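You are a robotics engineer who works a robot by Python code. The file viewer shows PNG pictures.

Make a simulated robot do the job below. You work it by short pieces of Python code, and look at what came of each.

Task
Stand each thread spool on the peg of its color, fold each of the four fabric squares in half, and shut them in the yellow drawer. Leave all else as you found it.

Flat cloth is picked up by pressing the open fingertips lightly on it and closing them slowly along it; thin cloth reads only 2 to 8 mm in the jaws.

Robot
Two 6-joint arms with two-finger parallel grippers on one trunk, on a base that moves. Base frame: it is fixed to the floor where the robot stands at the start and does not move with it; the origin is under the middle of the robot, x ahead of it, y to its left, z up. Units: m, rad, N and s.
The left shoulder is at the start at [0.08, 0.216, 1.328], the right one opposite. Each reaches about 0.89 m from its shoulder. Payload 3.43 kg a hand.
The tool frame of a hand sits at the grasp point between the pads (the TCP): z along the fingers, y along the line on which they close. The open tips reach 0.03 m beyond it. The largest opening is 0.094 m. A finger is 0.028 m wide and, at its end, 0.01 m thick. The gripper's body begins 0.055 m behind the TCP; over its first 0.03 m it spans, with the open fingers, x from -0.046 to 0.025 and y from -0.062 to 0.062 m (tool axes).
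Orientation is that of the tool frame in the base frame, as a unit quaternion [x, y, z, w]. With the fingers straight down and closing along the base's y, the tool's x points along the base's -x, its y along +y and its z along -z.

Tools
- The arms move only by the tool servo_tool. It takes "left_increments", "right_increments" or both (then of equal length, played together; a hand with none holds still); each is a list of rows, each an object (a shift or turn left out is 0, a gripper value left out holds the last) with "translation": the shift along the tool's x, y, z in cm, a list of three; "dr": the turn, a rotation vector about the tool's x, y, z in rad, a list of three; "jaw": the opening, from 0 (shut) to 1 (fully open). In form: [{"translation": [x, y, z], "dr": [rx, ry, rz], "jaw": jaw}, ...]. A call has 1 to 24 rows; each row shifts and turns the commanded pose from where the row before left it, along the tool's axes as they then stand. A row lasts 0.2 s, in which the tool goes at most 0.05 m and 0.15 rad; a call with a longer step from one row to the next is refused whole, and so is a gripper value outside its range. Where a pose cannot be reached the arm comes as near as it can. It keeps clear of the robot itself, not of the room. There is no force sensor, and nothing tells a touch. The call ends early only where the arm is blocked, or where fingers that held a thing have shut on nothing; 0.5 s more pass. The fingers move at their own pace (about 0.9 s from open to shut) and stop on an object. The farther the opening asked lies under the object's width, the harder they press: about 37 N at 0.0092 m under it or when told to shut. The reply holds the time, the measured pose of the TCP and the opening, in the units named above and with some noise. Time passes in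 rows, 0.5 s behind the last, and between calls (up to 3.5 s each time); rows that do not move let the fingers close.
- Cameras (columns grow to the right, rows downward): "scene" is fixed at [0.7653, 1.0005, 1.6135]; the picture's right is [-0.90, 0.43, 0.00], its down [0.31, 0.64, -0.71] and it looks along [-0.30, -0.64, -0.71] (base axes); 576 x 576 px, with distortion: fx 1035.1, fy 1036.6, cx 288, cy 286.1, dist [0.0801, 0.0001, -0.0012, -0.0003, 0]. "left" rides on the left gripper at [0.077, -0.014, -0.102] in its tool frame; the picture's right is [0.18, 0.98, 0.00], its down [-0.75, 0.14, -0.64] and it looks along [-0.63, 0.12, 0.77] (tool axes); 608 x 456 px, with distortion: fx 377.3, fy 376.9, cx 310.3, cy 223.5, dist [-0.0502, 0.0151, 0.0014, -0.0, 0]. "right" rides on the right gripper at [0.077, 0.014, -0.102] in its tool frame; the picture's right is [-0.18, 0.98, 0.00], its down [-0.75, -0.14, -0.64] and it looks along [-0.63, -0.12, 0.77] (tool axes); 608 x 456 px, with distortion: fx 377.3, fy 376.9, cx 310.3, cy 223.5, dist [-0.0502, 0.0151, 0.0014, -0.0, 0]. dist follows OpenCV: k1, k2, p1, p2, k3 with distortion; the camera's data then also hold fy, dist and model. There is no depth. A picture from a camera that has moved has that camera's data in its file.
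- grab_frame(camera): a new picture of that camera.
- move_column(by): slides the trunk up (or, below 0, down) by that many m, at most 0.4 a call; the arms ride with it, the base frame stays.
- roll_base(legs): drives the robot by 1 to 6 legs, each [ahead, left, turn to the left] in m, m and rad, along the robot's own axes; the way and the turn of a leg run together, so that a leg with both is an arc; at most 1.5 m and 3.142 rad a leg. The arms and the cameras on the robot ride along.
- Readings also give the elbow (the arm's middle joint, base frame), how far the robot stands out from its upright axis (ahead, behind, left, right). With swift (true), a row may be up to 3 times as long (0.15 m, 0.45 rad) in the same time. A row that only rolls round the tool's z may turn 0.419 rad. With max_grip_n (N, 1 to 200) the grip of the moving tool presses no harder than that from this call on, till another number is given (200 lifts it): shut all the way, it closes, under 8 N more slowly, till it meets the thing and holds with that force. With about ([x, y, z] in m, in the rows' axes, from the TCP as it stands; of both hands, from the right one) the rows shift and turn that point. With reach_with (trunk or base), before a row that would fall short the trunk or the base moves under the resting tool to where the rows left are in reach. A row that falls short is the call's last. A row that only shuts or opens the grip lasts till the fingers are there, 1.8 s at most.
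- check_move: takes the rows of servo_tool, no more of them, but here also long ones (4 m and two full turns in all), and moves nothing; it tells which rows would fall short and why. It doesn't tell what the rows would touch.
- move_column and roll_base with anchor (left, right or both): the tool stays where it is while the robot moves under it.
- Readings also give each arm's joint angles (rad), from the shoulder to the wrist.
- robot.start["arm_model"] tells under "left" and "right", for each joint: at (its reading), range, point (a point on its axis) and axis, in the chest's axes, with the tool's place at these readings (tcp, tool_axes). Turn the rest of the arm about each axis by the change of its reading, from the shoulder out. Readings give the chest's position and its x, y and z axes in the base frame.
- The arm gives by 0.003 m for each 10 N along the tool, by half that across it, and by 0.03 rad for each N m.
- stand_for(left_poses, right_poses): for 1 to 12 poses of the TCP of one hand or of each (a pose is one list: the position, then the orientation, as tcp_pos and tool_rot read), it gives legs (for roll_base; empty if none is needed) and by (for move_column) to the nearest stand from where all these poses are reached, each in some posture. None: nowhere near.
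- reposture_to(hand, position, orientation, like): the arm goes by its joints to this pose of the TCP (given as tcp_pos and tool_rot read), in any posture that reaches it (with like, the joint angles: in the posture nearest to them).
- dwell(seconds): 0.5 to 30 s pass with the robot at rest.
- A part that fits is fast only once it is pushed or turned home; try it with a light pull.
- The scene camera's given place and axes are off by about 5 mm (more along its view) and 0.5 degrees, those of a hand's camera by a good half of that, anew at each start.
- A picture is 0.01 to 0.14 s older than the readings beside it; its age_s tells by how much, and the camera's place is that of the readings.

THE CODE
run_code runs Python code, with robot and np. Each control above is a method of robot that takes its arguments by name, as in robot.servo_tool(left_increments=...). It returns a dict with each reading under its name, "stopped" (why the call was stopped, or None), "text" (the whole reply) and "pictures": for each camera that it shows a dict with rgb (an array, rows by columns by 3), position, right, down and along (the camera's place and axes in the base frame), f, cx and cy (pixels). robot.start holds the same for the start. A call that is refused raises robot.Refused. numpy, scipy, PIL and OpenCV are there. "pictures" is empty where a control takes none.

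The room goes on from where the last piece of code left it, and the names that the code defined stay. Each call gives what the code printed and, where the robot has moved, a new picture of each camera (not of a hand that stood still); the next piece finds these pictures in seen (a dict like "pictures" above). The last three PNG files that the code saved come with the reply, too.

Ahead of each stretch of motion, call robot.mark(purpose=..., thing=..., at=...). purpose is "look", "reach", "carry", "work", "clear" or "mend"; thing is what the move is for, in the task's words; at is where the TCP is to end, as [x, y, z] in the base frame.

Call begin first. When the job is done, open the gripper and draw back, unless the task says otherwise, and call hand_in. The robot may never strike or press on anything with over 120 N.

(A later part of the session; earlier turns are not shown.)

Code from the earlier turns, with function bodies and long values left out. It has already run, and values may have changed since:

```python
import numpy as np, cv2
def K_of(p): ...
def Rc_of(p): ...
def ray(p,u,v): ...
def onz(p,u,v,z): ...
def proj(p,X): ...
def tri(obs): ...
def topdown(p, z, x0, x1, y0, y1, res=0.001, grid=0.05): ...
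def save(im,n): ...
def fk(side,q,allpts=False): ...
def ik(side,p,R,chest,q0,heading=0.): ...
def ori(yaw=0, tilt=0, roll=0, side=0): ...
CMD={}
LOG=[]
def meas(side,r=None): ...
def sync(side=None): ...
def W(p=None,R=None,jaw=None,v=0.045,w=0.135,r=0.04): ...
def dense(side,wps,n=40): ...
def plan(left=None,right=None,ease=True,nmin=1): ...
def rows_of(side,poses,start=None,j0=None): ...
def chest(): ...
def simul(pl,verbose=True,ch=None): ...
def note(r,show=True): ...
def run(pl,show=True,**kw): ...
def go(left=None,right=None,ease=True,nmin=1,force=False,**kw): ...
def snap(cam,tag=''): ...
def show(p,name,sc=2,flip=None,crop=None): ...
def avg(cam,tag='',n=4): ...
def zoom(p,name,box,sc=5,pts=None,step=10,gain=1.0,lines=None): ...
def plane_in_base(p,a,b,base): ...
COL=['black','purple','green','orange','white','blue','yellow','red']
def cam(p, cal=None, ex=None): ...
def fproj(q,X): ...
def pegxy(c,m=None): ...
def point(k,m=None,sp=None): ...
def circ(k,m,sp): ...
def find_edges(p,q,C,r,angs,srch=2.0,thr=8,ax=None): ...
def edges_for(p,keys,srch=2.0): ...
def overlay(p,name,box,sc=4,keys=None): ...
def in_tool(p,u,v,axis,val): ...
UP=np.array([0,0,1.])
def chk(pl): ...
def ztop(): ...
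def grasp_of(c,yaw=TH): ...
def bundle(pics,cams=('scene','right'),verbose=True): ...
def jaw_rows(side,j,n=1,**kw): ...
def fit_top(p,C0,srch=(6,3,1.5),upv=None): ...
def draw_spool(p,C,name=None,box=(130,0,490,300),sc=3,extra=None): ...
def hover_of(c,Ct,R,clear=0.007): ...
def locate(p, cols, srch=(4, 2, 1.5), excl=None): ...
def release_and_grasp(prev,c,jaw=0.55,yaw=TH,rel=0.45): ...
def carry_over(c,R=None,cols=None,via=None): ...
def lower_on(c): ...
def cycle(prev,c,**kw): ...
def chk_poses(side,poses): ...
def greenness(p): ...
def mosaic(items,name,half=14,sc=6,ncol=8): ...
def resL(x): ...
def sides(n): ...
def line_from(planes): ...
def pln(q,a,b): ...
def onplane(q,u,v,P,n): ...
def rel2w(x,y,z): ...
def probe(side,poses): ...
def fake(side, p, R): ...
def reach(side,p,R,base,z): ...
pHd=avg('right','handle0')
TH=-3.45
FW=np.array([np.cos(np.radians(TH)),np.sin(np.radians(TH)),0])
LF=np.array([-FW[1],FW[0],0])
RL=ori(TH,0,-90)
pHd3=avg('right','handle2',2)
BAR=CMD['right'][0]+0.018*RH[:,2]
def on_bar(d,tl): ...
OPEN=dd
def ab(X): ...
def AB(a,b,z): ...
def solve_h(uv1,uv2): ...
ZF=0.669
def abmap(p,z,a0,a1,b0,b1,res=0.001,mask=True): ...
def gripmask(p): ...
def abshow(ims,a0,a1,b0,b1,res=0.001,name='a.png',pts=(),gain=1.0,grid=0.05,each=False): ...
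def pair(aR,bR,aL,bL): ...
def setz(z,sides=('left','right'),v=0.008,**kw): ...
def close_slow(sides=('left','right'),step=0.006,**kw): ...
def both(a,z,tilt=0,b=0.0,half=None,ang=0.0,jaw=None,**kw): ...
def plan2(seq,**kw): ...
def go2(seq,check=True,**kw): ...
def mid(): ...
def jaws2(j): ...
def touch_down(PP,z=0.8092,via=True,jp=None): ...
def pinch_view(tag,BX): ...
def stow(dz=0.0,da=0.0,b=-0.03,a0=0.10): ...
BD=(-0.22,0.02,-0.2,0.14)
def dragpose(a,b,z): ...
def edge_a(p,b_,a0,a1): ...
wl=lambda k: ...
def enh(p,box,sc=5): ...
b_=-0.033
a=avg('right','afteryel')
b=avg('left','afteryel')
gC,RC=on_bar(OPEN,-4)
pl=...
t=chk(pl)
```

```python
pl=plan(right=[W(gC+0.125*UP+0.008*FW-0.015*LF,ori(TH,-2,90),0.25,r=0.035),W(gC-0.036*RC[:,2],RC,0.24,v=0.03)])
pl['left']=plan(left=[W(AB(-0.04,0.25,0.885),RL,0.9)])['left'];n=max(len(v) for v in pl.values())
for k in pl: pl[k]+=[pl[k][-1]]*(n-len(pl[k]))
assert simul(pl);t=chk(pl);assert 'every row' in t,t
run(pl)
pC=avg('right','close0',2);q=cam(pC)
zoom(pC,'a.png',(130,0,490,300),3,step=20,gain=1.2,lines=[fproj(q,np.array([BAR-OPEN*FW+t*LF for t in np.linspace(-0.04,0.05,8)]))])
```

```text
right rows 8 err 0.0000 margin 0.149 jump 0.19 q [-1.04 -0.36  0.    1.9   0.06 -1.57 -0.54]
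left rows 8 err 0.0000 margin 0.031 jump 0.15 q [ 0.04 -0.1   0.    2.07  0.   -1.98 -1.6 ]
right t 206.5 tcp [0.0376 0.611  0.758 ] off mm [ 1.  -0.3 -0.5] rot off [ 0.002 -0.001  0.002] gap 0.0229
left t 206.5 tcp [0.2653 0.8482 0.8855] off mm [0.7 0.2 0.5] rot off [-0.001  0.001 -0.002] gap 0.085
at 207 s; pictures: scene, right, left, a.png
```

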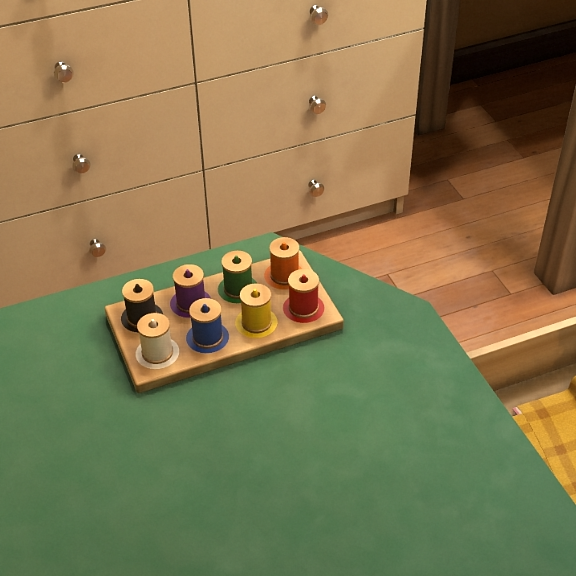

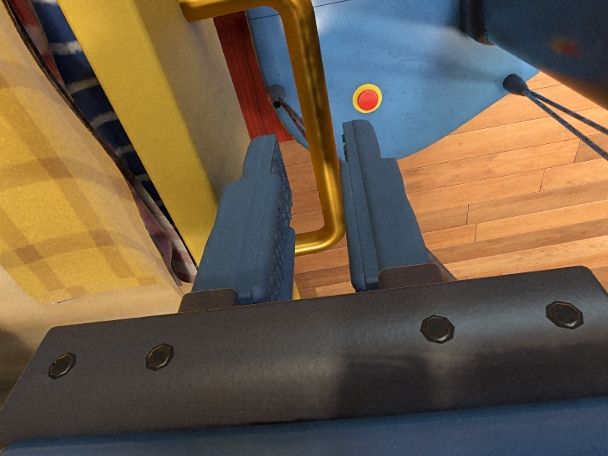

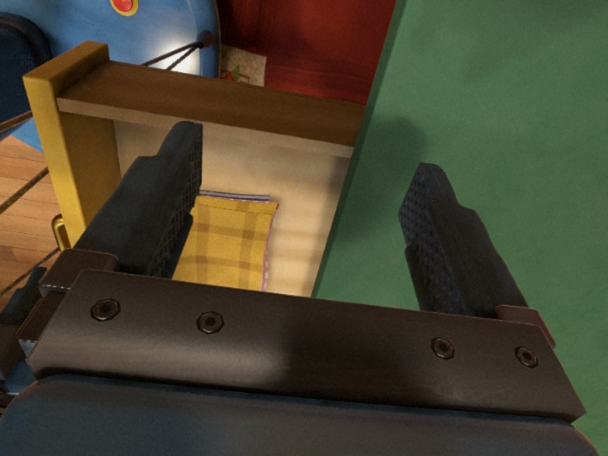

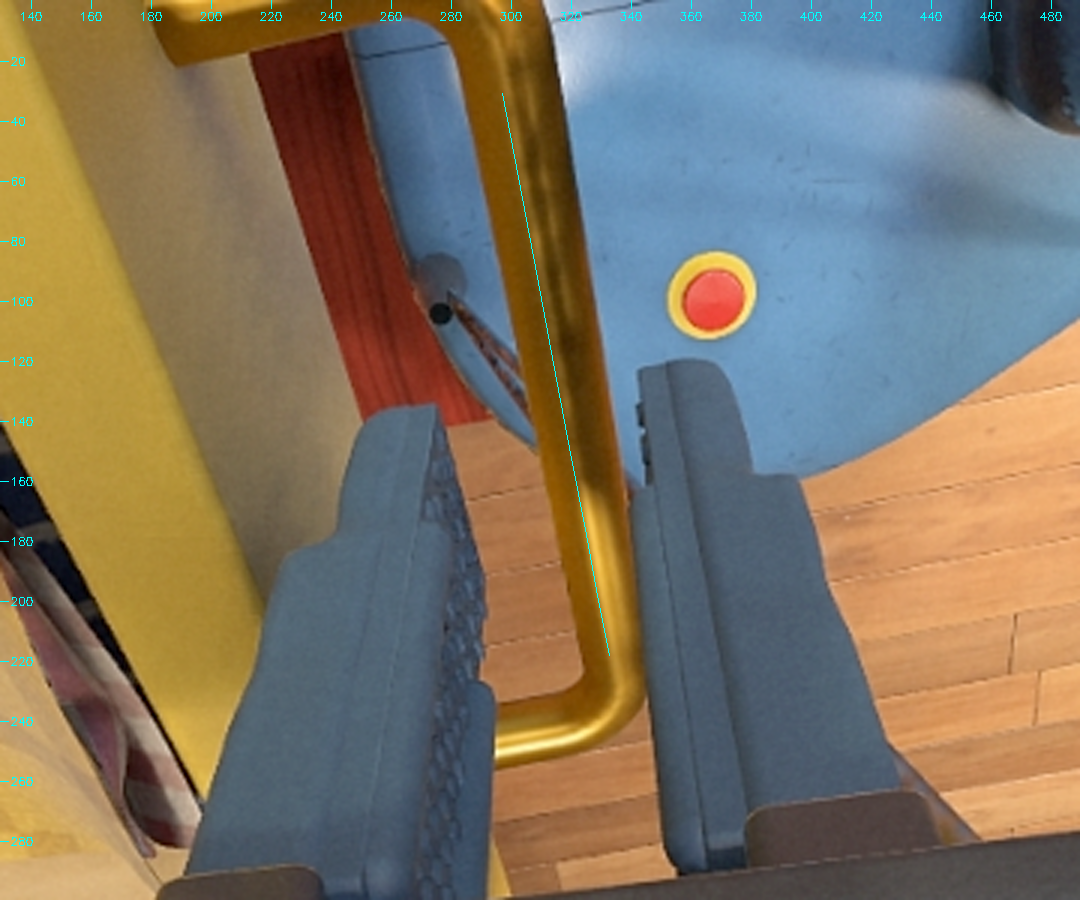

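```python
go(right=[W(*on_bar(OPEN+0.0012,-4),v=0.022)])
r=jaw_rows('right',0.0,max_grip_n=20);print('gap',r['right_finger_gap']);assert 0.009<r['right_finger_gap']<0.015
robot.mark(purpose='work',thing='yellow drawer',at=on_bar(0.0,22)[0].tolist())
pl=plan(right=[W(*on_bar(0.14,10),v=0.022),W(*on_bar(0.05,22),v=0.026),W(*on_bar(0.012,22),v=0.018),W(*on_bar(-0.0012,22),v=0.007)]);assert simul(pl);t=chk(pl);assert 'every row' in t,t
run(pl)
pC=avg('right','close1',2);pCl=avg('left','close1',2)
print('tcp at first grip',[L['right_tcp_pos'] for L in LOG if abs(L['t']-94)<0.6])
save(np.hstack([pHd3['rgb'],pC['rgb']]),'a.png')
```

```text
right t 207.5 tcp [0.0342 0.6115 0.7218] off mm [ 1.3  0.  -0.8] rot off [ 0.002 -0.001  0.002] gap 0.0229
gap 0.0119
right rows 13 err 0.0000 margin 0.560 jump 0.06 q [-0.68 -0.11  0.    1.52 -0.26 -1.12 -0.82]
right t 211.9 tcp [0.2519 0.5986 0.7203] off mm [-0.   0.3 -1. ] rot off [0.004 0.002 0.012] gap 0.0119
tcp at first grip [[0.2507, 0.5983, 0.7217]]
at 212 s; pictures: scene, right, a.png
```

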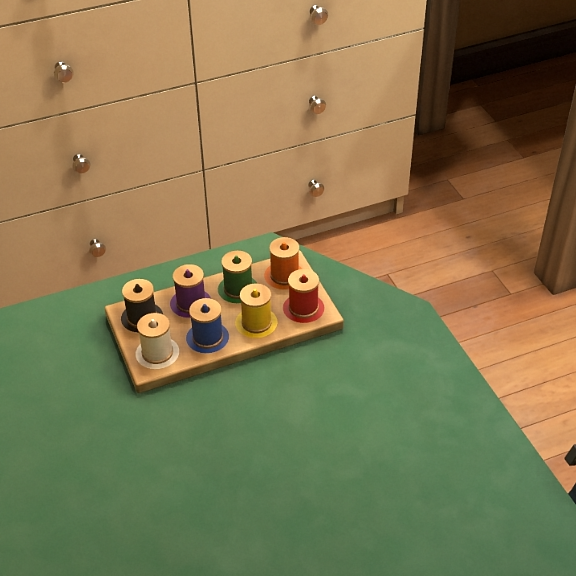

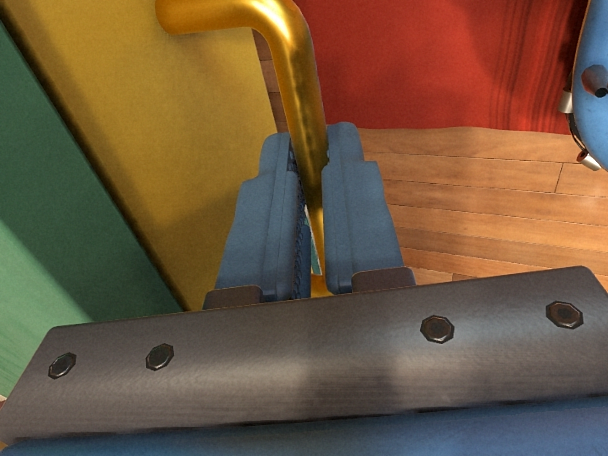

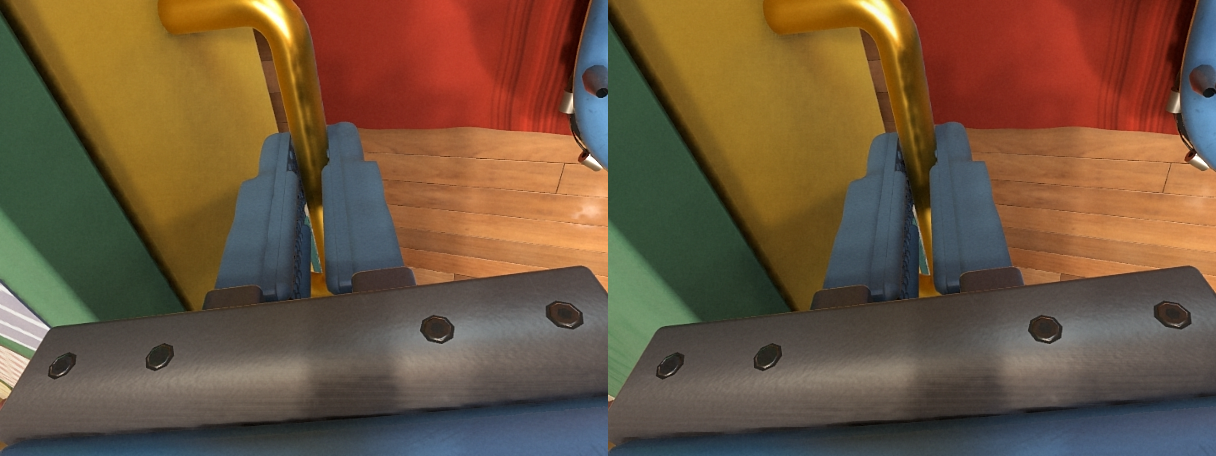

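```python
p0,R0=CMD['right'];end=np.array([0.198,0.5294,0.8996])
robot.mark(purpose='clear',thing='yellow drawer handle',at=end.tolist())
jaw_rows('right',0.25)
pl=plan(right=[W(p0-0.055*R0[:,2],R0,0.25,v=0.028,r=0.02),W(end,ori(-4.0,20,90),1.0,v=0.04)],left=[W(AB(-0.06,0.25,0.885),RL,1.0)])
assert simul(pl);t=chk(pl);assert 'every row' in t,t
run(pl)
pE=avg('right','end');pEs=avg('scene','end');pEl=avg('left','end',2)
qe=cam(pE)
L=[fproj(qe,np.array([BAR+t*LF for t in np.linspace(-0.05,0.05,8)]))]
save(np.hstack([zoom(pHd,None,(200,0,420,300),3,step=40,lines=[fproj(cam(pHd),np.array([BAR+t*LF for t in np.linspace(-0.05,0.05,8)]))]),zoom(pE,None,(200,0,420,300),3,step=40,lines=L)]),'a.png')
zoom(pEs,'b.png',(90,220,360,400),4,step=50,pts=[fproj(cam(pEs),point('t_'+c))[0] for c in COL])
```

```text
left rows 7 err 0.0000 margin 0.031 jump 0.01 q [ 0.04 -0.15  0.    2.13  0.   -1.97 -1.6 ]
right rows 7 err 0.0000 margin 0.289 jump 0.14 q [-0.56 -0.32  0.    2.28 -0.18 -1.65 -1.06]
left t 214.5 tcp [0.2454 0.849  0.8856] off mm [ 0.7 -0.2  0.6] rot off [-0.004  0.002 -0.002] gap 0.0922
right t 214.5 tcp [0.1991 0.529  0.8988] off mm [ 1.1 -0.4 -0.8] rot off [0.005 0.003 0.003] gap 0.094
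at 214 s; pictures: scene, right, left, a.png, b.png
```

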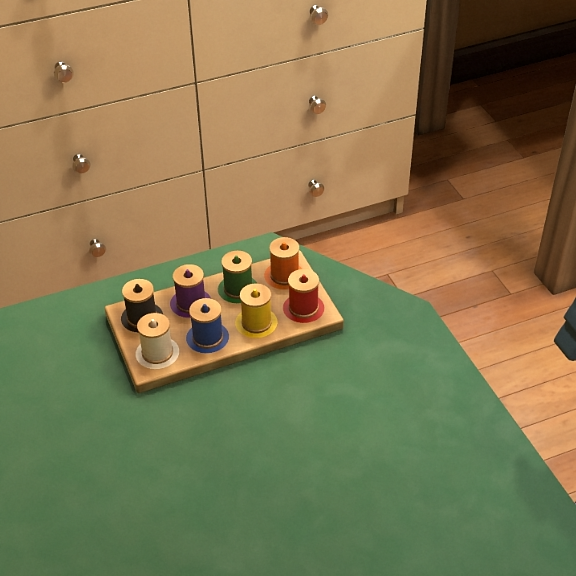

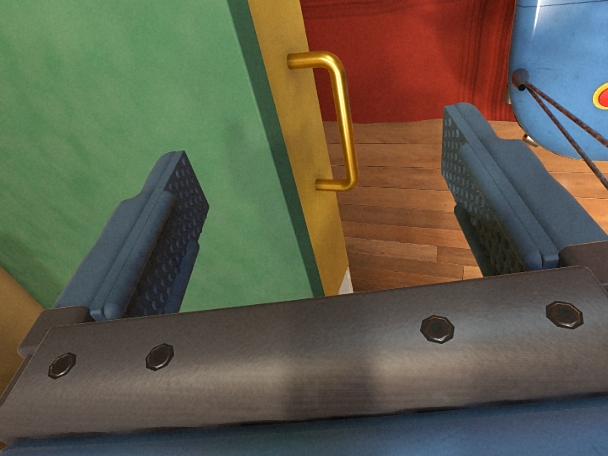

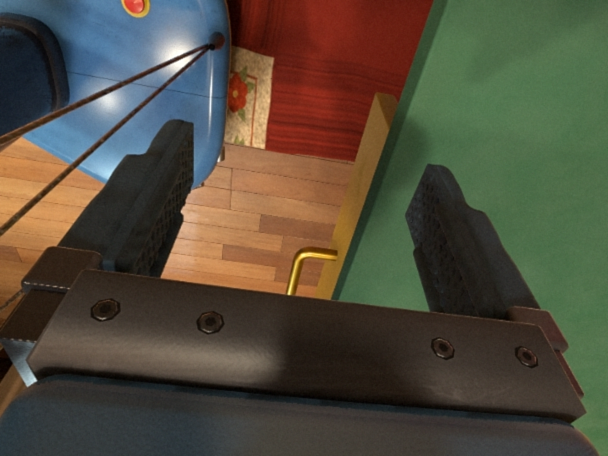

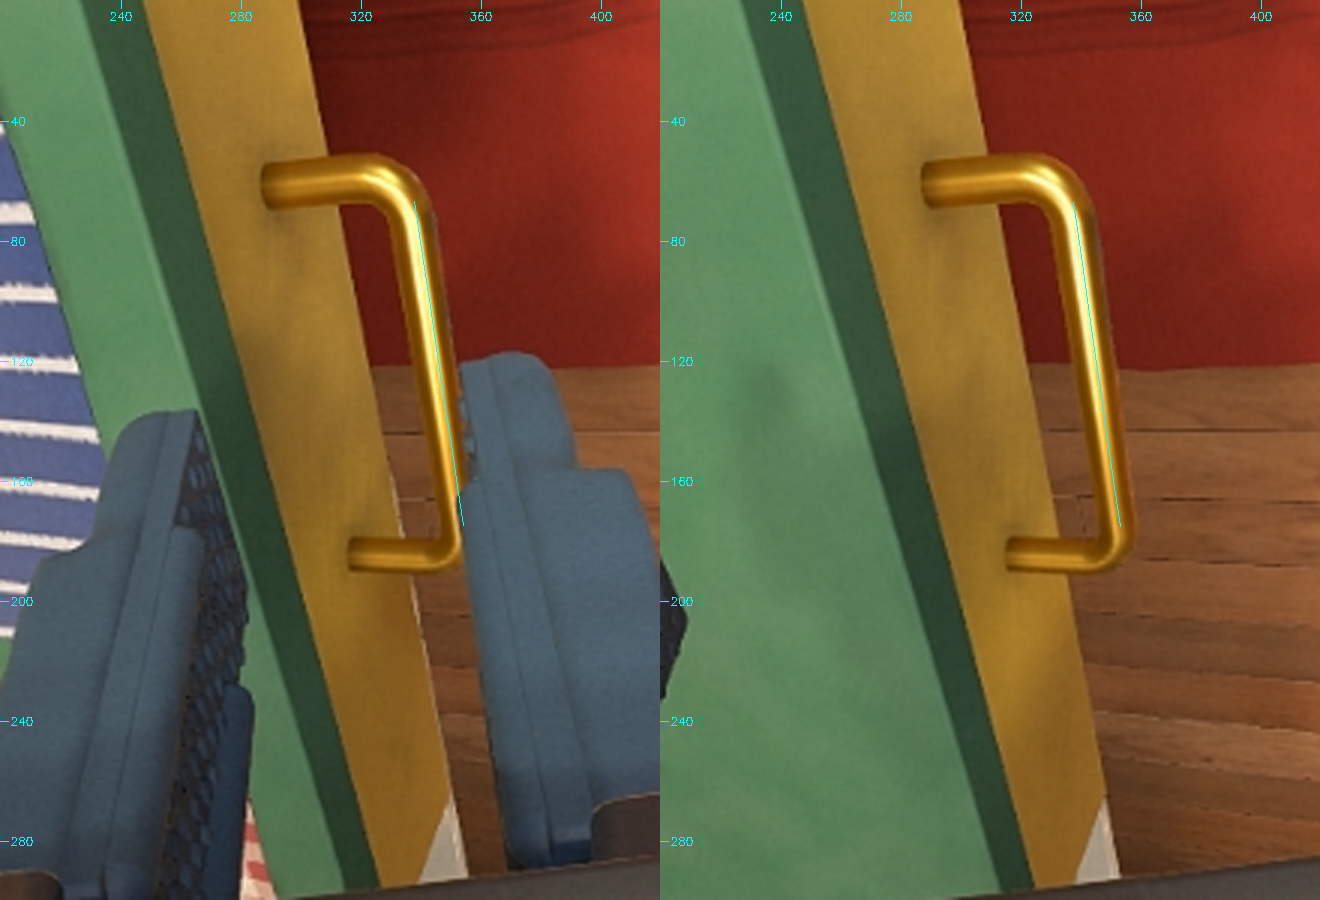

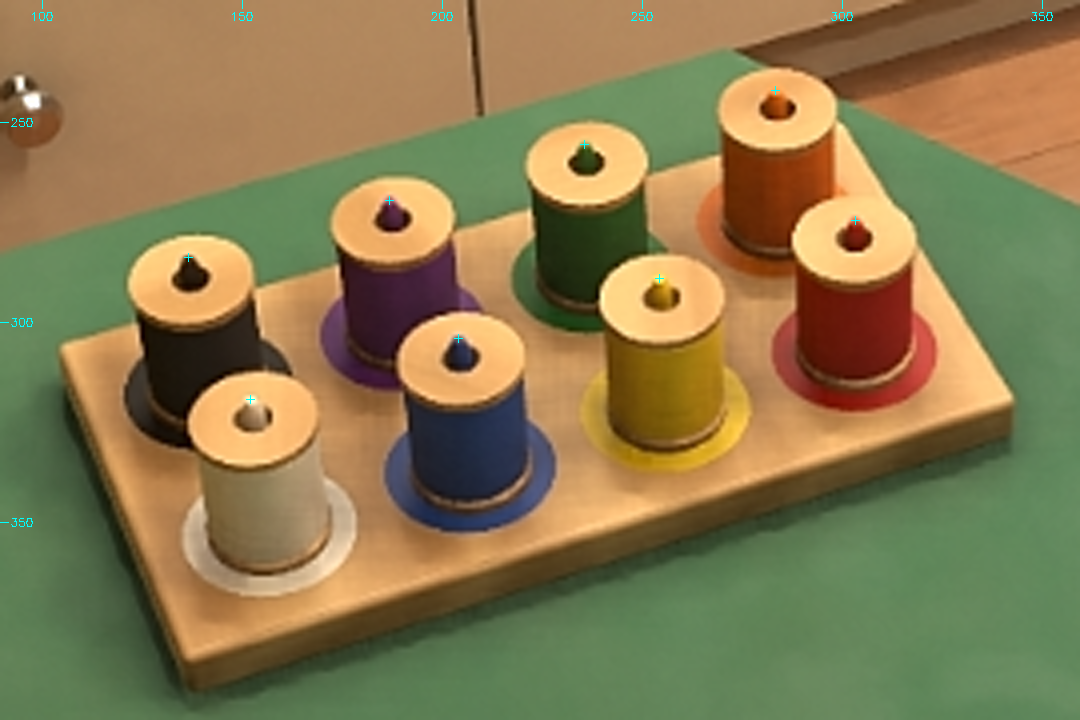

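Request:
hand_in()

```text
Handed in.
```

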